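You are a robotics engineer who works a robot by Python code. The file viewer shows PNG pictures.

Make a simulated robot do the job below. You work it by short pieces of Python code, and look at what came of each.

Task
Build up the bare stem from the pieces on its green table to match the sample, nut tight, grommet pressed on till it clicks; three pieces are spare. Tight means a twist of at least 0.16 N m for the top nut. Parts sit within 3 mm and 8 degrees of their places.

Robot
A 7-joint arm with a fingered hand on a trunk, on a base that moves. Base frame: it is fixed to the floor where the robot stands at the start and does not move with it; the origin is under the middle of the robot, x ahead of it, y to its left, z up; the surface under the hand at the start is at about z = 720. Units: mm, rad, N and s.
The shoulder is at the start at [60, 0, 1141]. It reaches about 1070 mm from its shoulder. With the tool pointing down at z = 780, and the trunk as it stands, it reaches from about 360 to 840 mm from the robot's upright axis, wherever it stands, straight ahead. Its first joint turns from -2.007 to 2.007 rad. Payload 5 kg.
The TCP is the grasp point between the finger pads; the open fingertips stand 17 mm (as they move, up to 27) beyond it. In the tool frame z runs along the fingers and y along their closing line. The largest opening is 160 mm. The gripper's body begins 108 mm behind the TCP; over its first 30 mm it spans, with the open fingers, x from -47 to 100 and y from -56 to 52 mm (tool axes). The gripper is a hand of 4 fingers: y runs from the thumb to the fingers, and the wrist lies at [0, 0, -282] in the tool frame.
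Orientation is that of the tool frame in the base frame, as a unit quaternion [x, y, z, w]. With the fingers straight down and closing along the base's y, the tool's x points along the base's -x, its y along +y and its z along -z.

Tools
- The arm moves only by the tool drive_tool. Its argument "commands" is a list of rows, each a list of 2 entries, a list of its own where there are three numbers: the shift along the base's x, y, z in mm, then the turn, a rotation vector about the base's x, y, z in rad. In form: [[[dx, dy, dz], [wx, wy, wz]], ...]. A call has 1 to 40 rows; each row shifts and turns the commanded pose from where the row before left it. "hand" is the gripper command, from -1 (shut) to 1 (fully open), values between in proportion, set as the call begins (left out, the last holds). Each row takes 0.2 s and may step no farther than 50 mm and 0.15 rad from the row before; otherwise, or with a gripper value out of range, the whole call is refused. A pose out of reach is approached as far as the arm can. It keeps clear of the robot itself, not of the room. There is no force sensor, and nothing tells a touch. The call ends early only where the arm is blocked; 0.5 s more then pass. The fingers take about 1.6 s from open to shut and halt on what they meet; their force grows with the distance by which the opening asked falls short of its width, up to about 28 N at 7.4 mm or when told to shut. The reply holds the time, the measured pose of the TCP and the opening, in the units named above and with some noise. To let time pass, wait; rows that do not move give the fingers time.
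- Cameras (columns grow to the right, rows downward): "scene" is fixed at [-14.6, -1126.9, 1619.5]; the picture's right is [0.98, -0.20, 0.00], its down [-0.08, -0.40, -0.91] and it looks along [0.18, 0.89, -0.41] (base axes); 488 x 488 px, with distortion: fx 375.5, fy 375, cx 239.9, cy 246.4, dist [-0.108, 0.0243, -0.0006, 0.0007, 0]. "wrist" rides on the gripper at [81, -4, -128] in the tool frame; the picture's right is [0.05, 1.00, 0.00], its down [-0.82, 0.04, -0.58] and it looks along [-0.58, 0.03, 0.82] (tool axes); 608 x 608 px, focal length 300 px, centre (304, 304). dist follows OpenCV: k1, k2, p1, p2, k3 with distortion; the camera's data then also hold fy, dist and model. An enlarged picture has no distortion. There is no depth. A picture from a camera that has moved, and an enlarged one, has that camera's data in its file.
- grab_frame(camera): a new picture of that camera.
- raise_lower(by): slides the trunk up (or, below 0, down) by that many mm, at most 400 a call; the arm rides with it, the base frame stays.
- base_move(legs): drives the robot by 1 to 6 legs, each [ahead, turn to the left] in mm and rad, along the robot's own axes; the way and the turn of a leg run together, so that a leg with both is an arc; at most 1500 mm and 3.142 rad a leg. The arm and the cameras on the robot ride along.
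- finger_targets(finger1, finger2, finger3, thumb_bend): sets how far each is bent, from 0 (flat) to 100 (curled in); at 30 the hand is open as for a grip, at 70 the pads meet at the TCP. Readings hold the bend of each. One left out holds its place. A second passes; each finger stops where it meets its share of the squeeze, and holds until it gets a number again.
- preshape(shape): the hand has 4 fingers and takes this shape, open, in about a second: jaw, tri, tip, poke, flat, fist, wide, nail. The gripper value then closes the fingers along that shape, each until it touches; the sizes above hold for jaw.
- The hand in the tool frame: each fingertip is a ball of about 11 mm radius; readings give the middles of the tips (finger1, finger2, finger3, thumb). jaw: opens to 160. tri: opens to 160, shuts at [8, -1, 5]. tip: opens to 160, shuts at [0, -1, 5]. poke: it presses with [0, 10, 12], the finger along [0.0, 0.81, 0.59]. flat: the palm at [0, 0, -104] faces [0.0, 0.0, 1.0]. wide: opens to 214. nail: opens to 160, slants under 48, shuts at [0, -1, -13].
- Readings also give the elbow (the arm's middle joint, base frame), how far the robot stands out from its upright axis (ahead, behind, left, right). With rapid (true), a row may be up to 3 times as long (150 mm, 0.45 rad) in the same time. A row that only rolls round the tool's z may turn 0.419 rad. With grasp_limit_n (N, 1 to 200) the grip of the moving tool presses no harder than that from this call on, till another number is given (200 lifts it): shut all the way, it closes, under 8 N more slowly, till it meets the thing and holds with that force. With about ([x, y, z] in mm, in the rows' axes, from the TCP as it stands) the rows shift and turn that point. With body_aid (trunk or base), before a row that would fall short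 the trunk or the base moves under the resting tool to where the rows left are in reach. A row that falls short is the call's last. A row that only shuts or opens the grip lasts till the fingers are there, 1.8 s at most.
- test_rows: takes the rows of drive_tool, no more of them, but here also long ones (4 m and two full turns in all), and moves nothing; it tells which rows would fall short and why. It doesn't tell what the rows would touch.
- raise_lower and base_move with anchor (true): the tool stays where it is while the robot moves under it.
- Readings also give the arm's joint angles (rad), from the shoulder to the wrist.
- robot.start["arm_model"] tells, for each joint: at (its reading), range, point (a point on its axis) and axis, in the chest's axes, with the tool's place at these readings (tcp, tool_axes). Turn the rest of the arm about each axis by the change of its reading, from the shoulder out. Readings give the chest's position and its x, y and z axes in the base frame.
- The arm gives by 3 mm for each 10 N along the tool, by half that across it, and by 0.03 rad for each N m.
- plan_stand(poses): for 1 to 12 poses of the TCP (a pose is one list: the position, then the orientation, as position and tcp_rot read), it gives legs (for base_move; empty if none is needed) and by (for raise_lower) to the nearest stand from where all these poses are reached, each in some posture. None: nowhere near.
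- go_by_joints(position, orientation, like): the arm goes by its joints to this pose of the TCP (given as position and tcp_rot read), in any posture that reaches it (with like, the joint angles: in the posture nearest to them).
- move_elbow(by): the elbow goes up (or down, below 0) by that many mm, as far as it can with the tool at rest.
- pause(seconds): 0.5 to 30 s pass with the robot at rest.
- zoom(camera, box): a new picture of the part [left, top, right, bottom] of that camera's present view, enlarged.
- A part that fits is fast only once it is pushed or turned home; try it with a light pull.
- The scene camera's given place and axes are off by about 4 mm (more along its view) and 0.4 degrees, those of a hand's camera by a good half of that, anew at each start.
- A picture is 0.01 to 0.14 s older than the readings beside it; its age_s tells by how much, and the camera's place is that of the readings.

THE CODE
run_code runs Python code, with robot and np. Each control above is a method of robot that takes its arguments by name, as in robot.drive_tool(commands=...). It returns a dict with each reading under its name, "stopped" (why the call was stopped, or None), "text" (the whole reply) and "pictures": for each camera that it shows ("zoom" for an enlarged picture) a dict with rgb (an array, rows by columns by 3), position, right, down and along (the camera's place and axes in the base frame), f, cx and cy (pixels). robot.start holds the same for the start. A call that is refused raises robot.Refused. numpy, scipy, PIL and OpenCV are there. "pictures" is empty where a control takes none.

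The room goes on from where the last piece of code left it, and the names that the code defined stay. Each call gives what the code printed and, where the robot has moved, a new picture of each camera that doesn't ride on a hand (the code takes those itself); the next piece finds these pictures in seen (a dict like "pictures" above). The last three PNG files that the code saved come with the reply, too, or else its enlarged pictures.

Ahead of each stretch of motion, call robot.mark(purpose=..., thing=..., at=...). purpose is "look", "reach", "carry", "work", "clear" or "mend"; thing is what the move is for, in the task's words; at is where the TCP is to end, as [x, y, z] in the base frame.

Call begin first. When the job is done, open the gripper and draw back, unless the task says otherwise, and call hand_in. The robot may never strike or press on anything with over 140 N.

Request:
begin()

```text
The code runs in /workdir/runs/start0.
t: 0.0
position: [433.8, 156.9, 1211.5]
tcp_rot: [0.0, 1.0, 0.0, 0.0]
grip_width: 160.1
shape: jaw
bend: [30.0, 30.0, 30.0, 30.0]
fingertips: [[30.4, 89.3, 7.3], [0.5, 89.5, 8.0], [-29.9, 90.3, 6.9], [-0.3, -92.3, 4.1]]
joint angles: [-0.175, -0.073, 0.213, 1.834, -0.48, 1.649, -1.682]
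elbow: [71.2, 10.8, 1529.6]
trunk travel left (down, up): [-750.0, 240.0]
robot x, y, heading: [1.0, 0.8, -0.003]
stands out: [484.0, 302.0, 345.0, 345.0]
chest position: [1.1, 0.7, 1141.4]
chest axes: [[1.0, 0.0, 0.0], [0.0, 1.0, -0.0001], [0.0, 0.0001, 1.0]]
at 0 s; pictures: scene
```

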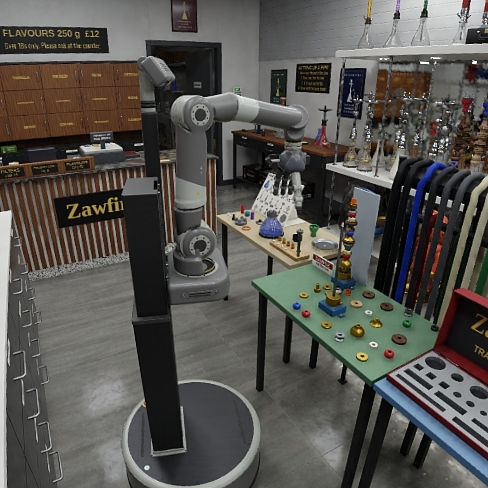

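```python
from PIL import Image
import json
print(robot.start.keys())
print({k:v for k,v in robot.start.items() if k not in ('pictures','text')})
def save(p,name,scale=1):
    im=Image.fromarray(p['rgb'])
    if scale!=1: im=im.resize((int(im.width*scale),int(im.height*scale)),Image.LANCZOS)
    im.save(name)
def info(p): return {k:(np.round(v,4).tolist() if not isinstance(v,str) else v) for k,v in p.items() if k!='rgb' and v is not None}
z=robot.zoom(camera='scene',box=[250,190,450,390]); Z0=z['pictures']['zoom']; print(info(Z0),Z0['rgb'].shape); save(Z0,'z0.png',2)
z=robot.zoom(camera='scene',box=[300,190,400,290]); Z1=z['pictures']['zoom']; save(Z1,'z1.png',2)
w=robot.grab_frame(camera='wrist'); W0=w['pictures']['wrist']; print(info(W0)); save(W0,'w0.png',1.5)
```

```text
dict_keys(['stopped', 'text', 't', 'position', 'tcp_rot', 'grip_width', 'shape', 'bend', 'fingertips', 'joint angles', 'elbow', 'trunk travel left (down, up)', 'robot x, y, heading', 'stands out', 'chest position', 'chest axes', 'pictures', 'arm_model'])
{'stopped': None, 't': 0.0, 'position': [433.8, 156.9, 1211.5], 'tcp_rot': [0.0, 1.0, 0.0, 0.0], 'grip_width': 160.1, 'shape': 'jaw', 'bend': [30.0, 30.0, 30.0, 30.0], 'fingertips': [[30.4, 89.3, 7.3], [0.5, 89.5, 8.0], [-29.9, 90.3, 6.9], [-0.3, -92.3, 4.1]], 'joint angles': [-0.175, -0.073, 0.213, 1.834, -0.48, 1.649, -1.682], 'elbow': [71.2, 10.8, 1529.6], 'trunk travel left (down, up)': [-750.0, 240.0], 'robot x, y, heading': [1.0, 0.8, -0.003], 'stands out': [484.0, 302.0, 345.0, 345.0], 'chest position': [1.1, 0.7, 1141.4], 'chest axes': [[1.0, 0.0, 0.0], [0.0, 1.0, -0.0001], [0.0, 0.0001, 1.0]], 'arm_model': {'at': [-0.17436, -0.07313, 0.21363, 1.83417, -0.48049, 1.65021, -1.68267], 'range': [[-1.95477, 1.95477], [-0.31416, 2.70526], [-2.56563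, 2.56563], [0.03491, 2.56563], [-2.86234, 2.86234], [-2.86234, 2.86234], [-3.00197, 3.00197]], 'point': [[60.0, -0.1, -99.9], [60.0, -0.1, 0.1], [51.6, -1.6, 115.8], [68.6, 9.9, 388.7], [189.9, 59.6, 403.6], [433.1, 158.0, 352.6], [433.1, 158.0, 282.6]], 'axis': [[0.0, 0.0001, -1.0], [-0.1735, 0.9848, 0.0001], [-0.072, -0.0128, 0.9973], [-0.3778, 0.9258, -0.0154], [0.91, 0.3682, -0.1907], [0.0967, 0.8606, -0.5001], [0.0, 0.0001, -1.0]], 'slides': [False, False, False, False, False, False, False], 'tcp': [433.1, 158.1, 70.9], 'tool_axes': [[-1.0, 0.0, 0.0], [0.0, 1.0, 0.0001], [0.0, 0.0001, -1.0]]}}
{'position': [-14.6, -1126.9, 1619.5], 'right': [0.9803, -0.1975, 0.0], 'down': [-0.0814, -0.4039, -0.9112], 'along': [0.1799, 0.8932, -0.412], 'f': 870.5, 'cx': -23.6, 'cy': 136.3, 'age_s': 0.039} (488, 488, 3)
{'position': [352.4, 154.5, 1340.8], 'right': [-0.0526, 0.9987, -0.0004], 'down': [0.8161, 0.0432, 0.5762], 'along': [0.5755, 0.0299, -0.8173], 'f': 300.1, 'cx': 304.0, 'cy': 304.0, 'age_s': 0.029}
at 0 s; pictures: z0.png, z1.png, w0.png
```

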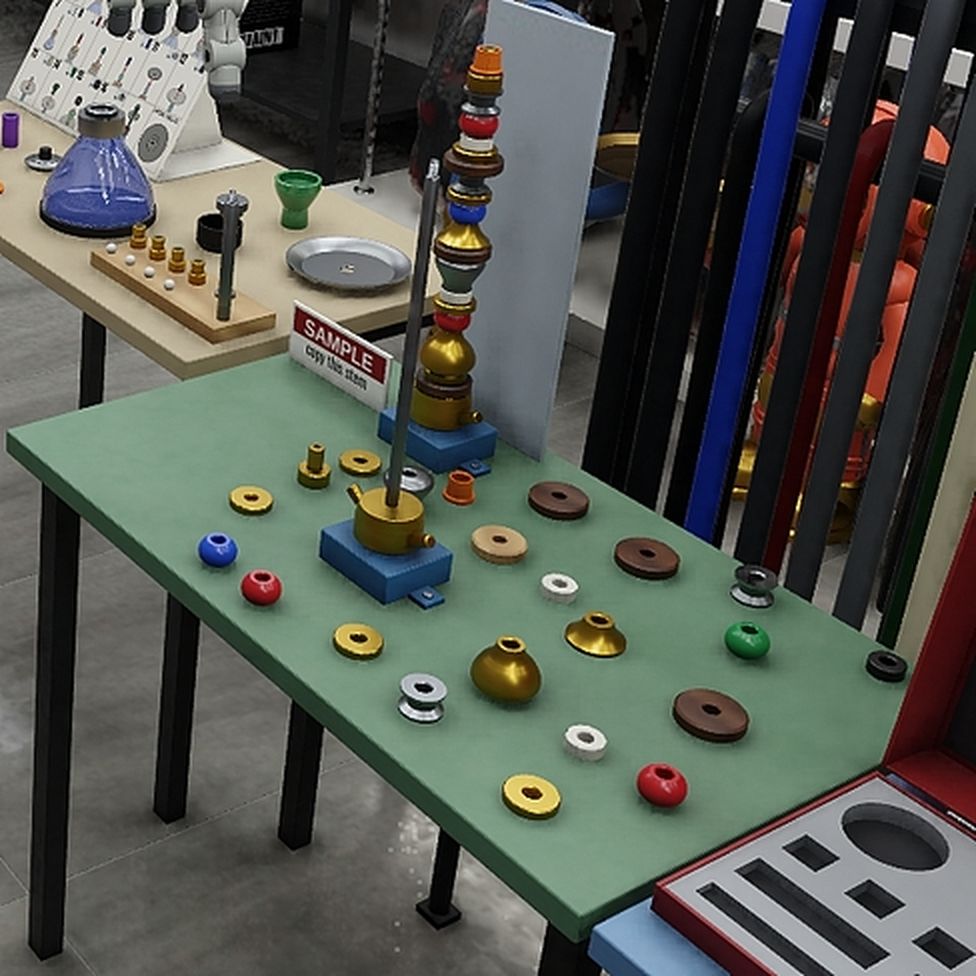

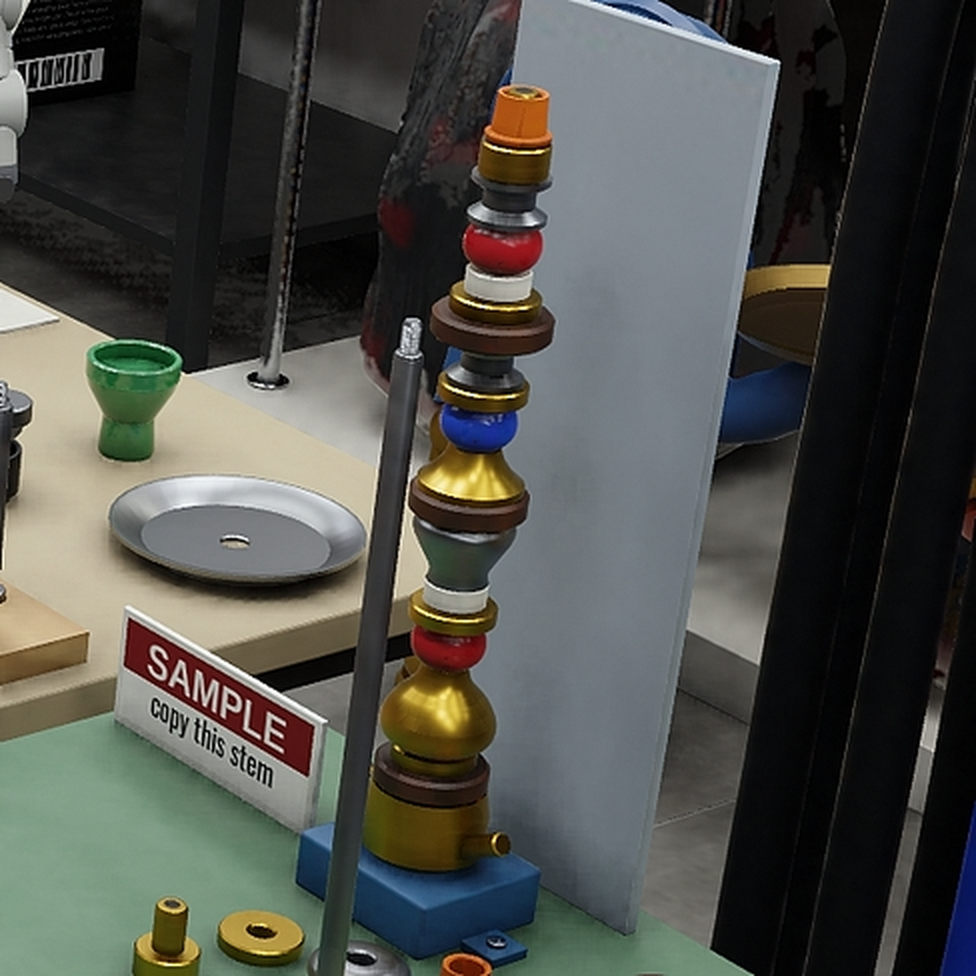

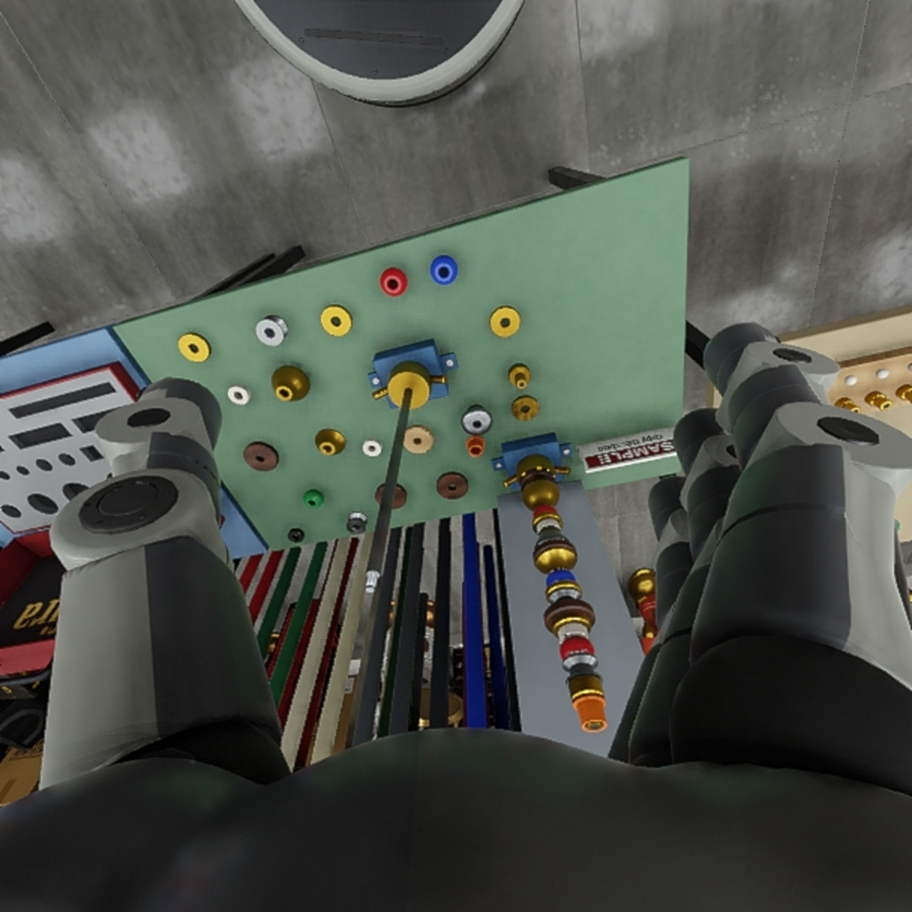

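```python
def zoom(cam,box,name=None,scale=2):
    p=robot.zoom(camera=cam,box=[float(b) for b in box])['pictures']['zoom']
    if name: save(p,name,scale)
    return p
S1=zoom('scene',[325,195,370,240],'s1.png')
S2=zoom('scene',[322,225,367,270],'s2.png')
S3=zoom('scene',[318,250,363,295],'s3.png')
print(info(S1),info(S2),info(S3))
```

```text
{'position': [-14.6, -1126.9, 1619.5], 'right': [0.9803, -0.1975, 0.0], 'down': [-0.0814, -0.4039, -0.9112], 'along': [0.1799, 0.8932, -0.412], 'f': 3952.0, 'cx': -900.6, 'cy': 552.6, 'age_s': 0.039} {'position': [-14.6, -1126.9, 1619.5], 'right': [0.9803, -0.1975, 0.0], 'down': [-0.0814, -0.4039, -0.9112], 'along': [0.1799, 0.8932, -0.412], 'f': 3967.3, 'cx': -871.8, 'cy': 232.0, 'age_s': 0.039} {'position': [-14.6, -1126.9, 1619.5], 'right': [0.9803, -0.1975, 0.0], 'down': [-0.0814, -0.4039, -0.9112], 'along': [0.1799, 0.8932, -0.412], 'f': 3967.3, 'cx': -829.2, 'cy': -35.7, 'age_s': 0.039}
at 0 s; pictures: s1.png, s2.png, s3.png
```

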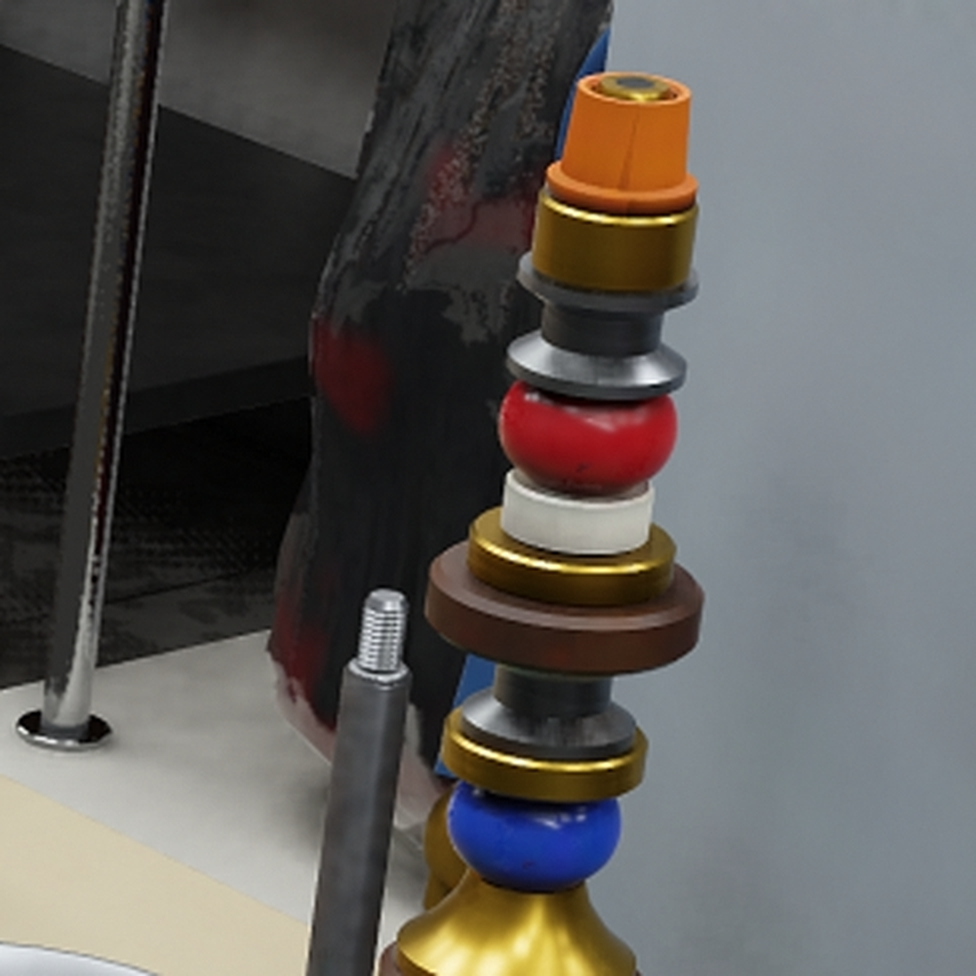

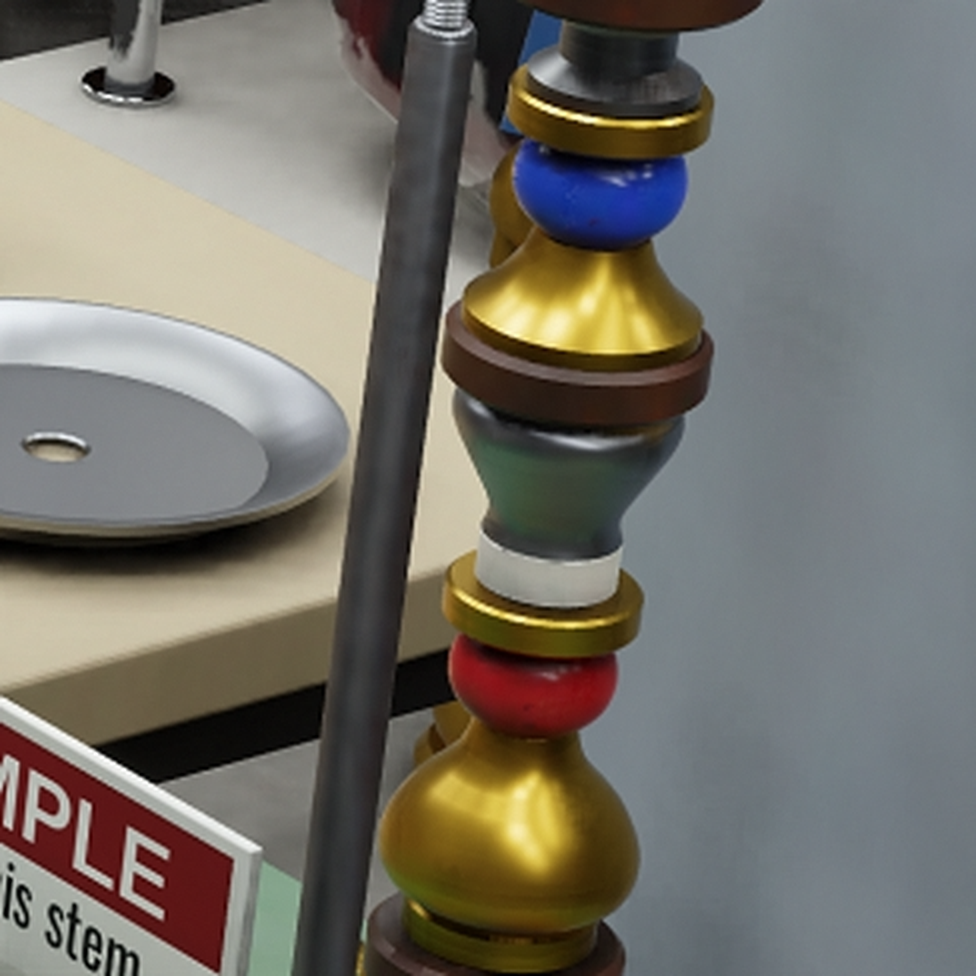

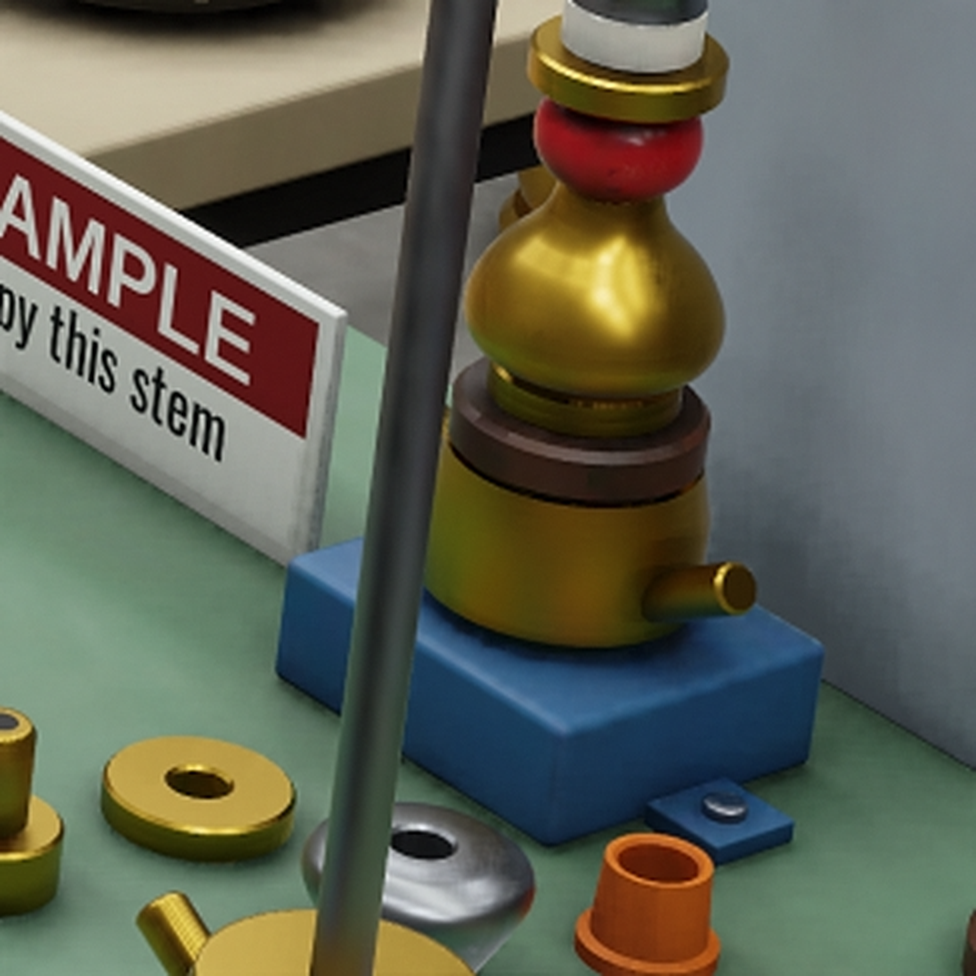

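```python
T1=zoom('scene',[286,272,346,332],'t1.png')
T2=zoom('scene',[340,276,410,346],'t2.png')
T3=zoom('scene',[322,308,392,378],'t3.png')
```

```text
at 0 s; pictures: t1.png, t2.png, t3.png
```

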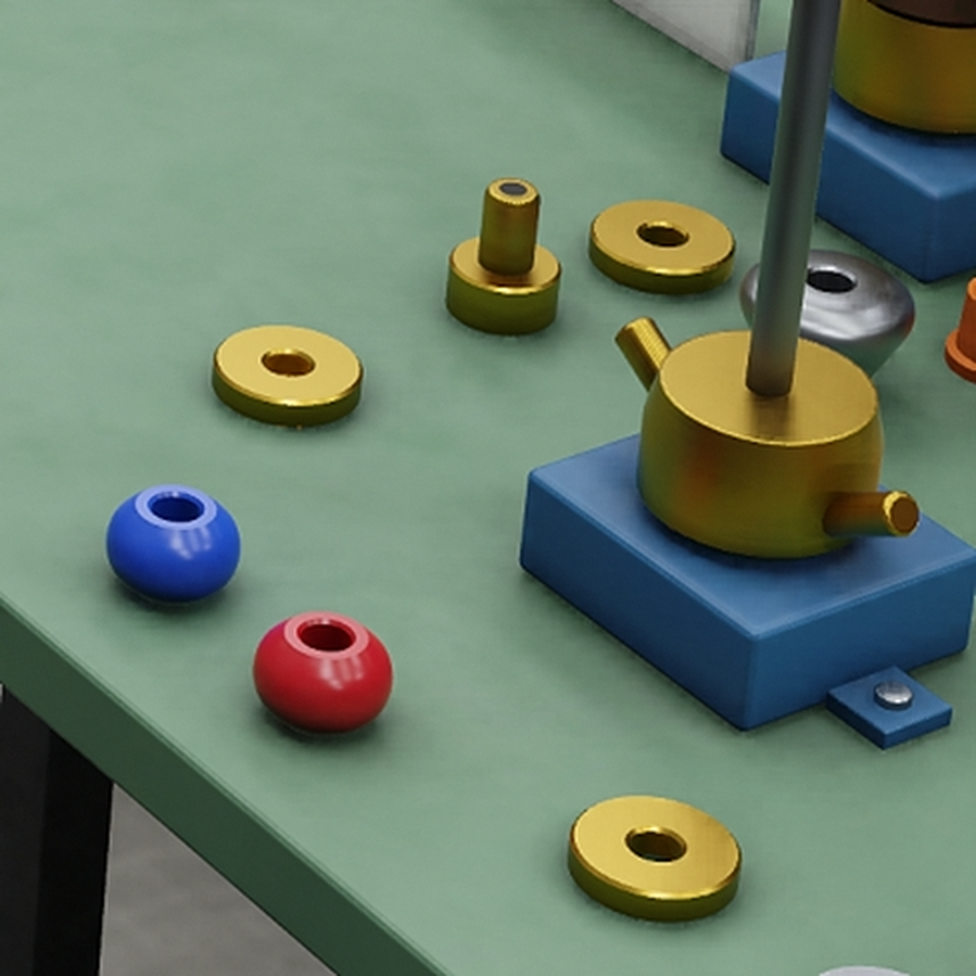

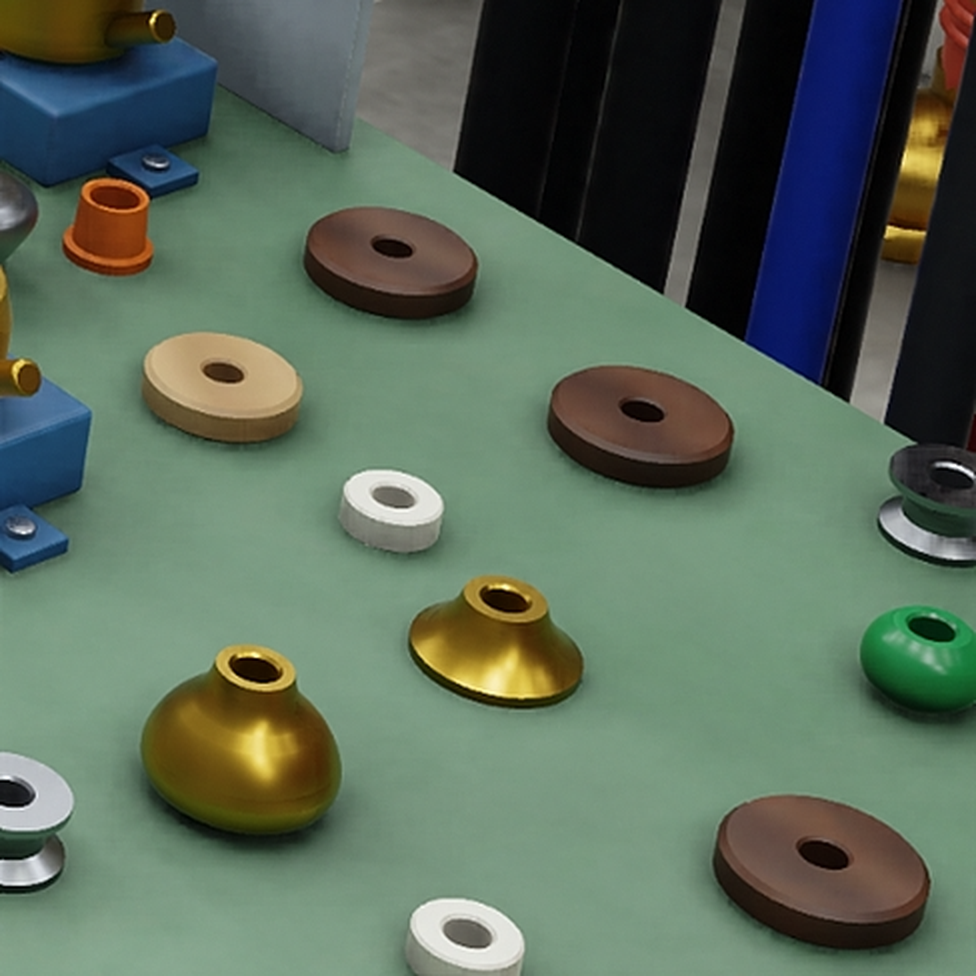

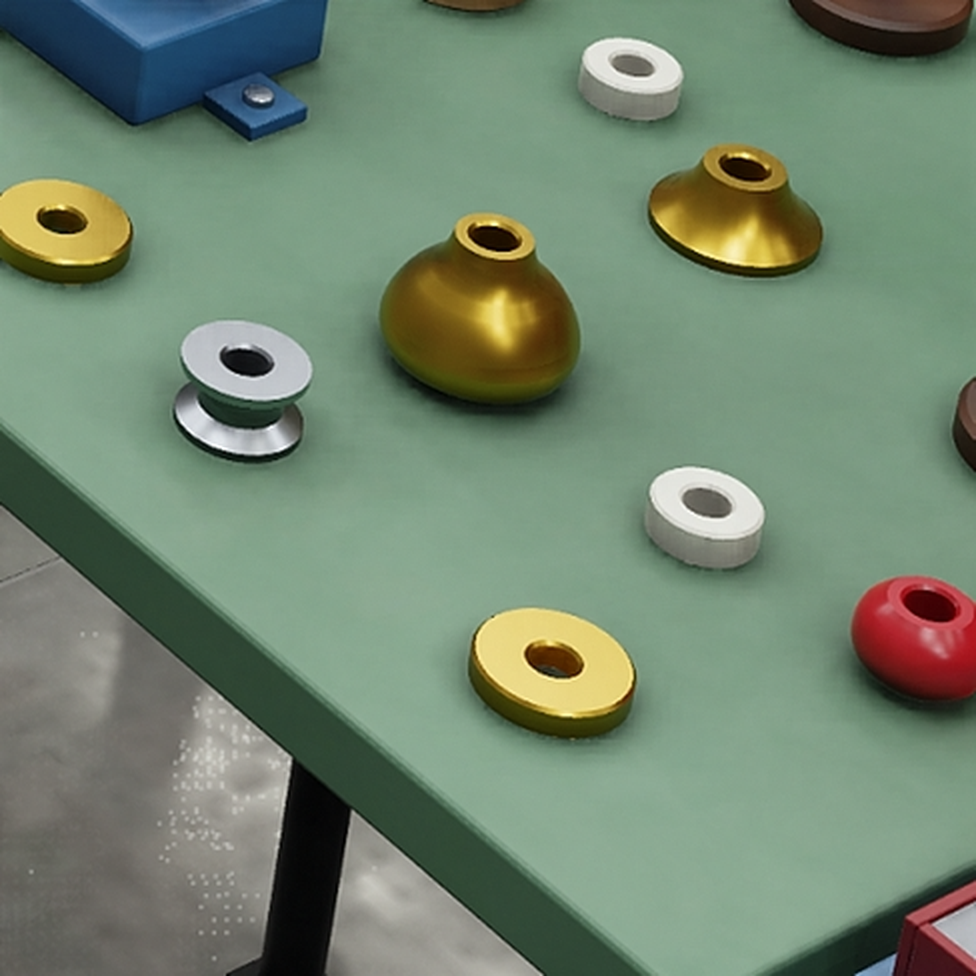

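```python
WA=zoom('wrist',[105,180,255,330],'wa.png')
WB=zoom('wrist',[230,160,390,320],'wb.png')
WC=zoom('wrist',[160,270,330,440],'wc.png')
print(info(WA),info(WB),info(WC))
```

```text
{'position': [352.4, 154.5, 1340.8], 'right': [-0.0526, 0.9987, -0.0004], 'down': [0.8161, 0.0432, 0.5762], 'along': [0.5755, 0.0299, -0.8173], 'f': 1216.3, 'cx': 806.6, 'cy': 502.6, 'age_s': 0.029} {'position': [352.4, 154.5, 1340.8], 'right': [-0.0526, 0.9987, -0.0004], 'down': [0.8161, 0.0432, 0.5762], 'along': [0.5755, 0.0299, -0.8173], 'f': 1140.2, 'cx': 281.2, 'cy': 547.2, 'age_s': 0.029} {'position': [352.4, 154.5, 1340.8], 'right': [-0.0526, 0.9987, -0.0004], 'down': [0.8161, 0.0432, 0.5762], 'along': [0.5755, 0.0299, -0.8173], 'f': 1073.2, 'cx': 515.0, 'cy': 121.6, 'age_s': 0.029}
at 0 s; pictures: wa.png, wb.png, wc.png
```

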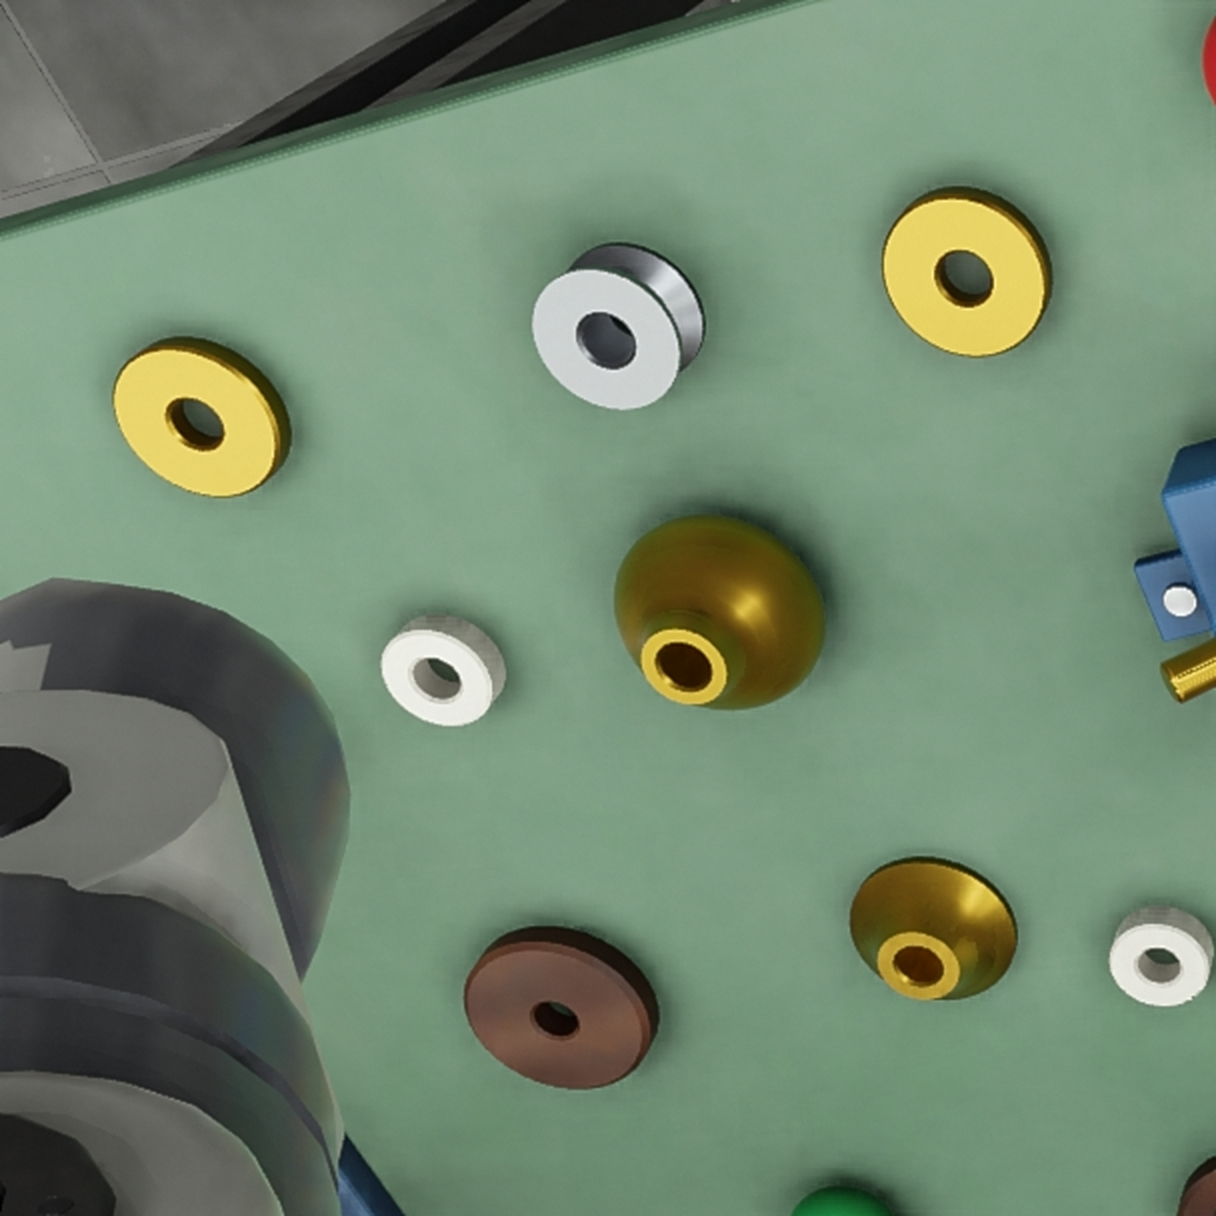

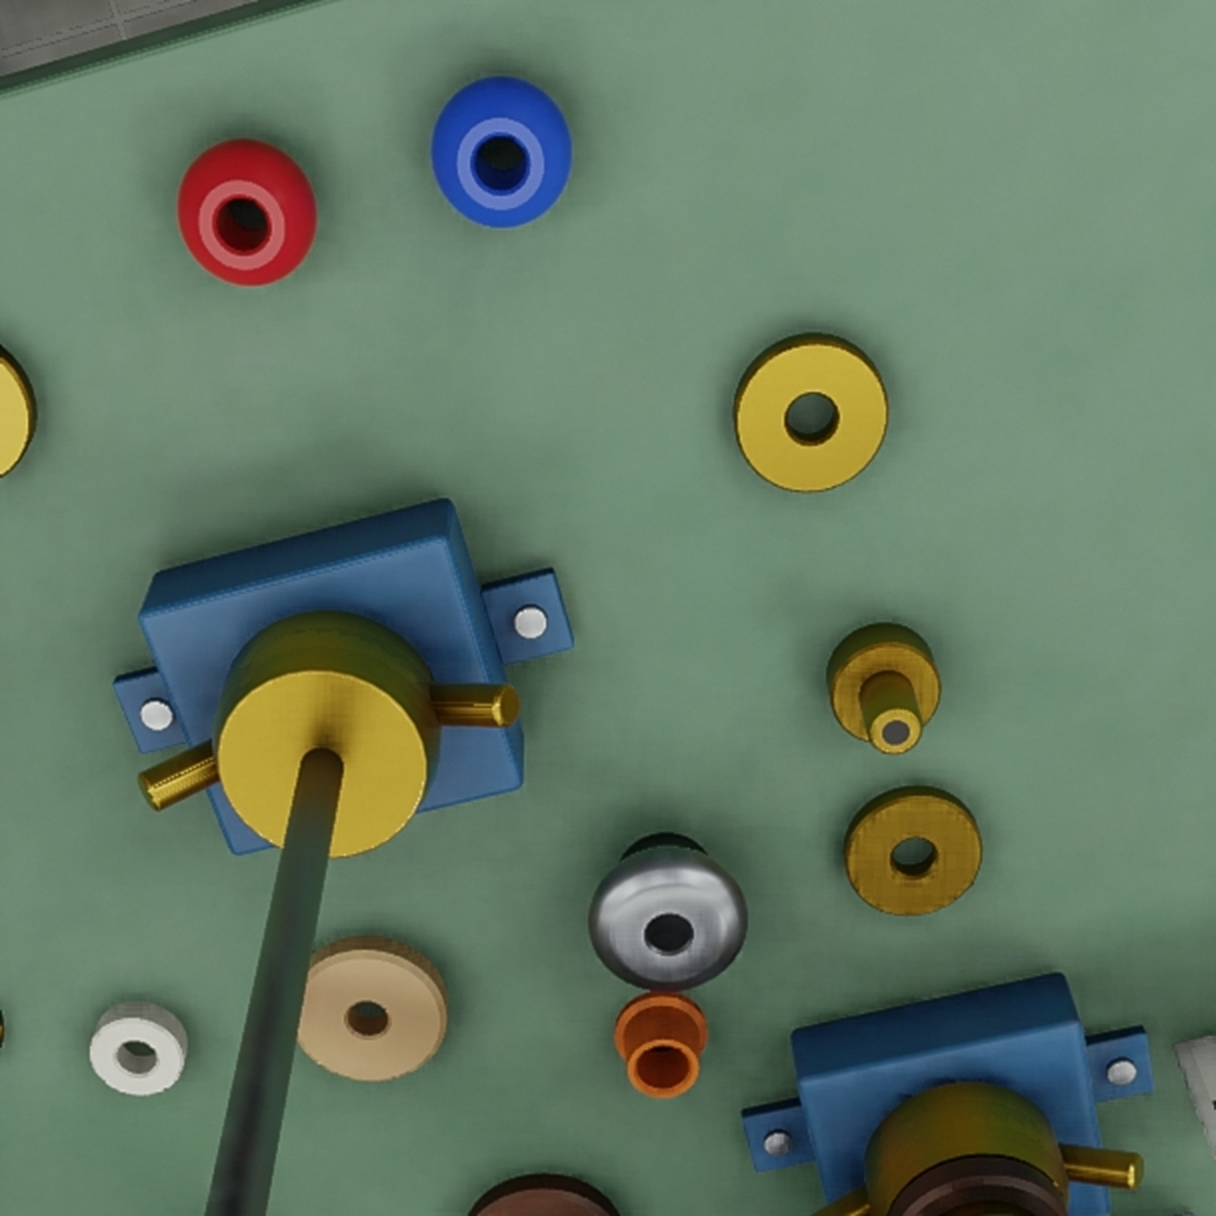

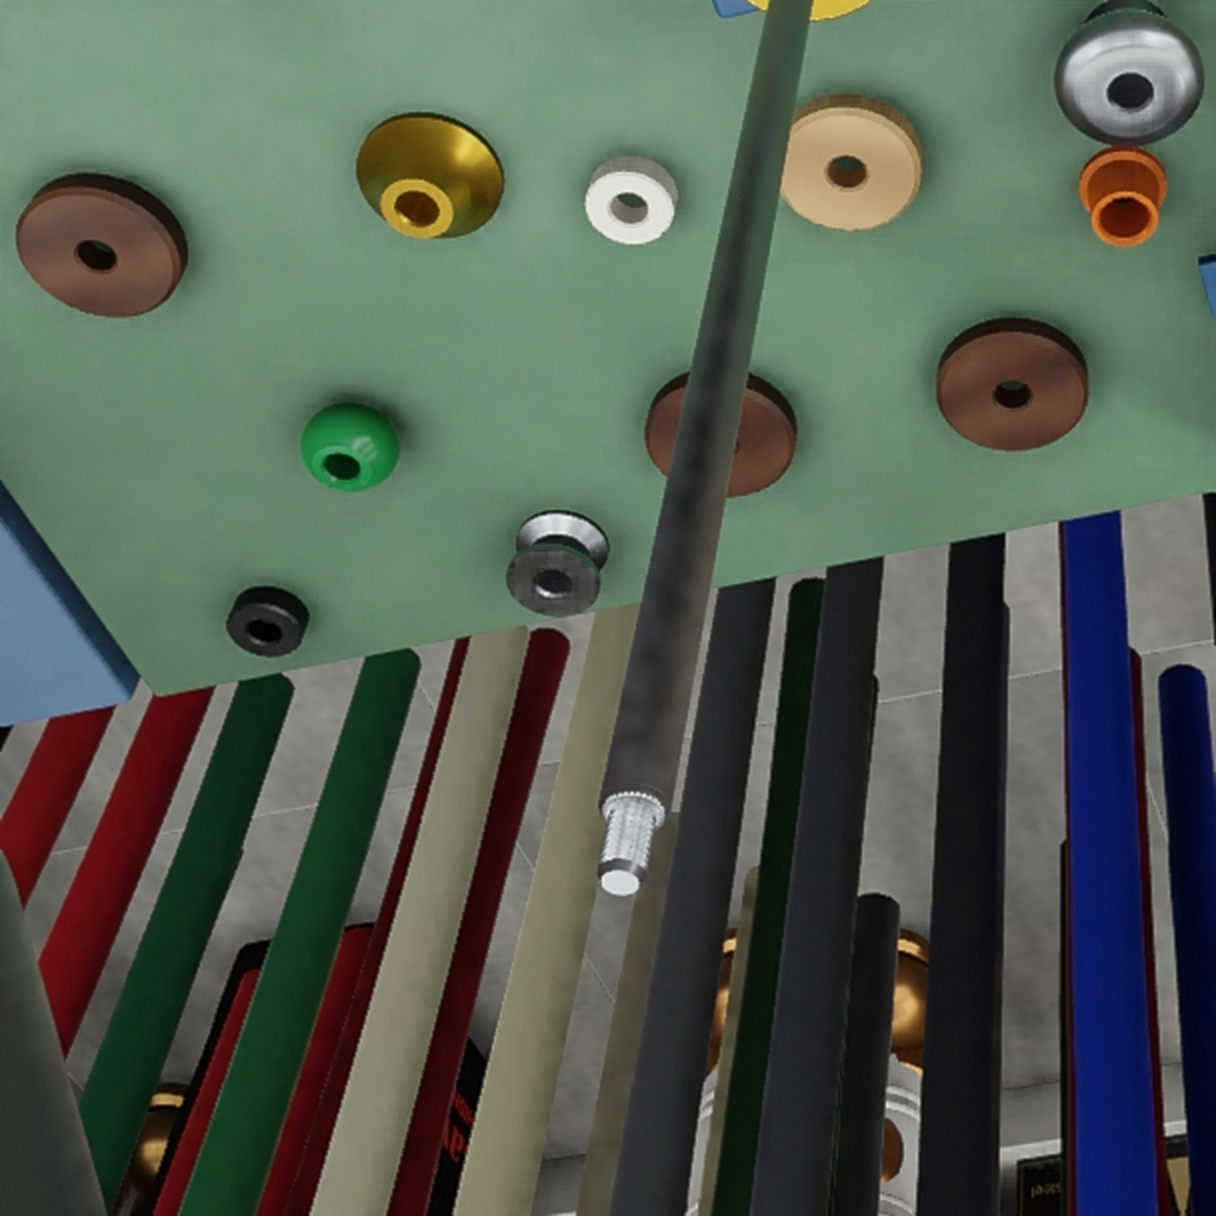

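```python
def ray(p,u,v,s=2):
    d=np.array(p['along'])+np.array(p['right'])*(u/s-p['cx'])/p['f']+np.array(p['down'])*(v/s-p['cy'])/p['f']
    return np.array(p['position'],float),d/np.linalg.norm(d)
def tri(rays):
    A=np.zeros((3,3));b=np.zeros(3)
    for o,d in rays:
        M=np.eye(3)-np.outer(d,d);A+=M;b+=M@o
    x=np.linalg.solve(A,b)
    return x,[round(float(np.linalg.norm(np.cross(x-o,d))),1) for o,d in rays]
def onz(p,u,v,z,s=2):
    o,d=ray(p,u,v,s); return o+d*(z-o[2])/d[2]
def proj(p,X,s=2):
    q=np.array(X,float)-np.array(p['position']); z=q@np.array(p['along'])
    return np.stack([(q@np.array(p['right']))/z*p['f']+p['cx'],(q@np.array(p['down']))/z*p['f']+p['cy']],-1)*s
obs={'brassA':[(T1,287.5,362),(WB,811,418)],'nut':[(T1,513,188),(WB,896,732)],'brassB':[(T1,662,233),(WB,913,857)],
'cone':[(T1,831,279),(WB,669,933)],'blue':[(T1,175.5,507),(WB,500,164)],'red1':[(T1,324,634),(WB,242,224)],
'brassC':[(T1,655.5,843),(WA,964,278)],'bolt':[(T1,894,692),(WB,156,715)],'grommet':[(T2,115,195),(WB,663,1067)],
'wood1':[(T2,392,247),(WC,1012,394)],'light':[(T2,223,371),(WB,367,1018)],'white1':[(T2,393,496),(WA,1159,965)],
'bell':[(T2,505,598),(WA,919,965)],'onion':[(T2,256,668),(WA,684,666)],'wood3':[(T2,824,853),(WA,555,1018)],
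'white2':[(T3,706,502),(WA,437,678)],'green':[(T2,931,627),(WC,342,465)],'spool2':[(T2,954,474),(WC,552,581)],
'spool1':[(T3,246,360),(WA,606,340)],'brassD':[(T3,554,659),(WA,195,423)],'tip':[(S1,386,597),(WC,620,882)],
'hubtop':[(T1,769,387),(WB,322,763)]}
P={}
for k,o in obs.items():
    x,e=tri([ray(*a) for a in o]);P[k]=x;print(k,np.round(x,1),e)
```

```text
brassA [554.5 232.8 727.9] [1.1, 1.1]
nut [631.6 262.9 758.7] [1.2, 1.2]
brassB [687.8 279.6 727.9] [1.4, 1.4]
cone [703.1 204.9 754.3] [1.3, 1.3]
blue [490.  146.2 743.1] [1.0, 1.0]
red1 [507.6  81.7 743.5] [1.1, 1.1]
brassC [5.650e+02 4.000e-01 7.285e+02] [1.3, 1.3]
bolt [652.5  50.5 727.4] [1.5, 1.5]
grommet [760.2 208.  741.4] [1.5, 1.5]
wood1 [846.9 173.9 731.1] [2.0, 2.0]
light [752.8 113.2 731.7] [1.7, 1.7]
white1 [772.4  38.8 730.4] [1.8, 1.8]
bell [768.9 -30.6 741. ] [1.8, 1.8]
onion [661.  -75.3 763. ] [1.4, 1.4]
wood3 [ 801.  -147.3  731.8] [1.8, 1.8]
white2 [ 685.4 -157.7  730.6] [1.8, 1.8]
green [884.1 -70.5 742.6] [1.9, 1.9]
spool2 [940.8   1.6 741. ] [1.7, 1.7]
spool1 [581.  -88.2 741.4] [1.4, 1.4]
brassD [ 614.3 -205.6  728.6] [1.4, 1.4]
tip [ 636.   103.7 1117.7] [1.6, 1.6]
hubtop [635.1 104.6 788.2] [0.9, 0.9]
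at 0 s; pictures: none, as the robot has not moved
```

```python
import cv2
from PIL import ImageDraw
def rect(p,C,ex,ey,w,h,ppm=10):
    # image of the plane through C spanned by ex (right), ey (up); w,h in mm
    a=(np.arange(int(w*ppm))+.5)/ppm-w/2; b=h/2-(np.arange(int(h*ppm))+.5)/ppm
    A,B=np.meshgrid(a,b)
    X=np.array(C,float)+A[...,None]*np.array(ex,float)+B[...,None]*np.array(ey,float)
    uv=proj(p,X,1)-.5
    return cv2.remap(p['rgb'],uv[...,0].astype(np.float32),uv[...,1].astype(np.float32),cv2.INTER_CUBIC)
def grid(img,w,h,ppm,step=10,c0=(0,0),col=(255,255,0)):
    im=Image.fromarray(img);d=ImageDraw.Draw(im,'RGBA')
    for x in np.arange(np.ceil((c0[0]-w/2)/step)*step,c0[0]+w/2,step):
        u=(x-c0[0]+w/2)*ppm; d.line([u,0,u,im.height],fill=col+(70,)); d.text((u+2,2),'%g'%x,fill=col)
    for y in np.arange(np.ceil((c0[1]-h/2)/step)*step,c0[1]+h/2,step):
        v=(h/2-(y-c0[1]))*ppm; d.line([0,v,im.width,v],fill=col+(70,)); d.text((2,v-11),'%g'%y,fill=col)
    return im
def zoomat(cam,X,half,base=None,name=None):
    # zoom on a 3D point; half = half box in px of the plain view
    if cam=='scene':
        q=np.array(X,float)-np.array(S1['position']); z=q@np.array(S1['along'])
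        x=(q@np.array(S1['right']))/z; y=(q@np.array(S1['down']))/z; r2=x*x+y*y
        k=1-0.108*r2+0.0243*r2*r2
        u=239.9+375.5*x*k; v=246.4+375*y*k; N=488
    else:
        u,v=proj(base,X,1); N=608
    u=np.clip(u,half,N-half); v=np.clip(v,half,N-half)
    return zoom(cam,[u-half,v-half,u+half,v+half],name)
WS=zoom('wrist',[320,280,420,380]); WS2=zoom('wrist',[345,410,435,500],'ws2.png')
save(WS,'ws.png',2)
P['red2']=onz(T3,929,603,743); P['wood2']=onz(T2,642,409,731.5)
print(P['red2'],P['wood2'])
tiles=[]
for k in ['brassA','brassB','brassC','brassD','wood1','wood2','wood3','white1','white2','red1','blue','spool1','spool2','onion','bell','cone','nut','grommet']:
    p=zoomat('wrist',P[k],25,W0)
    c=P[k]
    im=grid(rect(p,c,[0,-1,0],[1,0,0],70,70,4),70,70,4); ImageDraw.Draw(im).text((200,260),k,fill=(255,255,255)); tiles.append(np.array(im))
tiles+= [np.zeros_like(tiles[0])]*2
Image.fromarray(np.vstack([np.hstack(tiles[i*5:i*5+5]) for i in range(4)])).save('tiles.png')
```

```text
[ 709.71322758 -220.70393991  743.        ] [872.5071734   65.11758298 731.5       ]
at 0 s; pictures: ws2.png, ws.png, tiles.png
```

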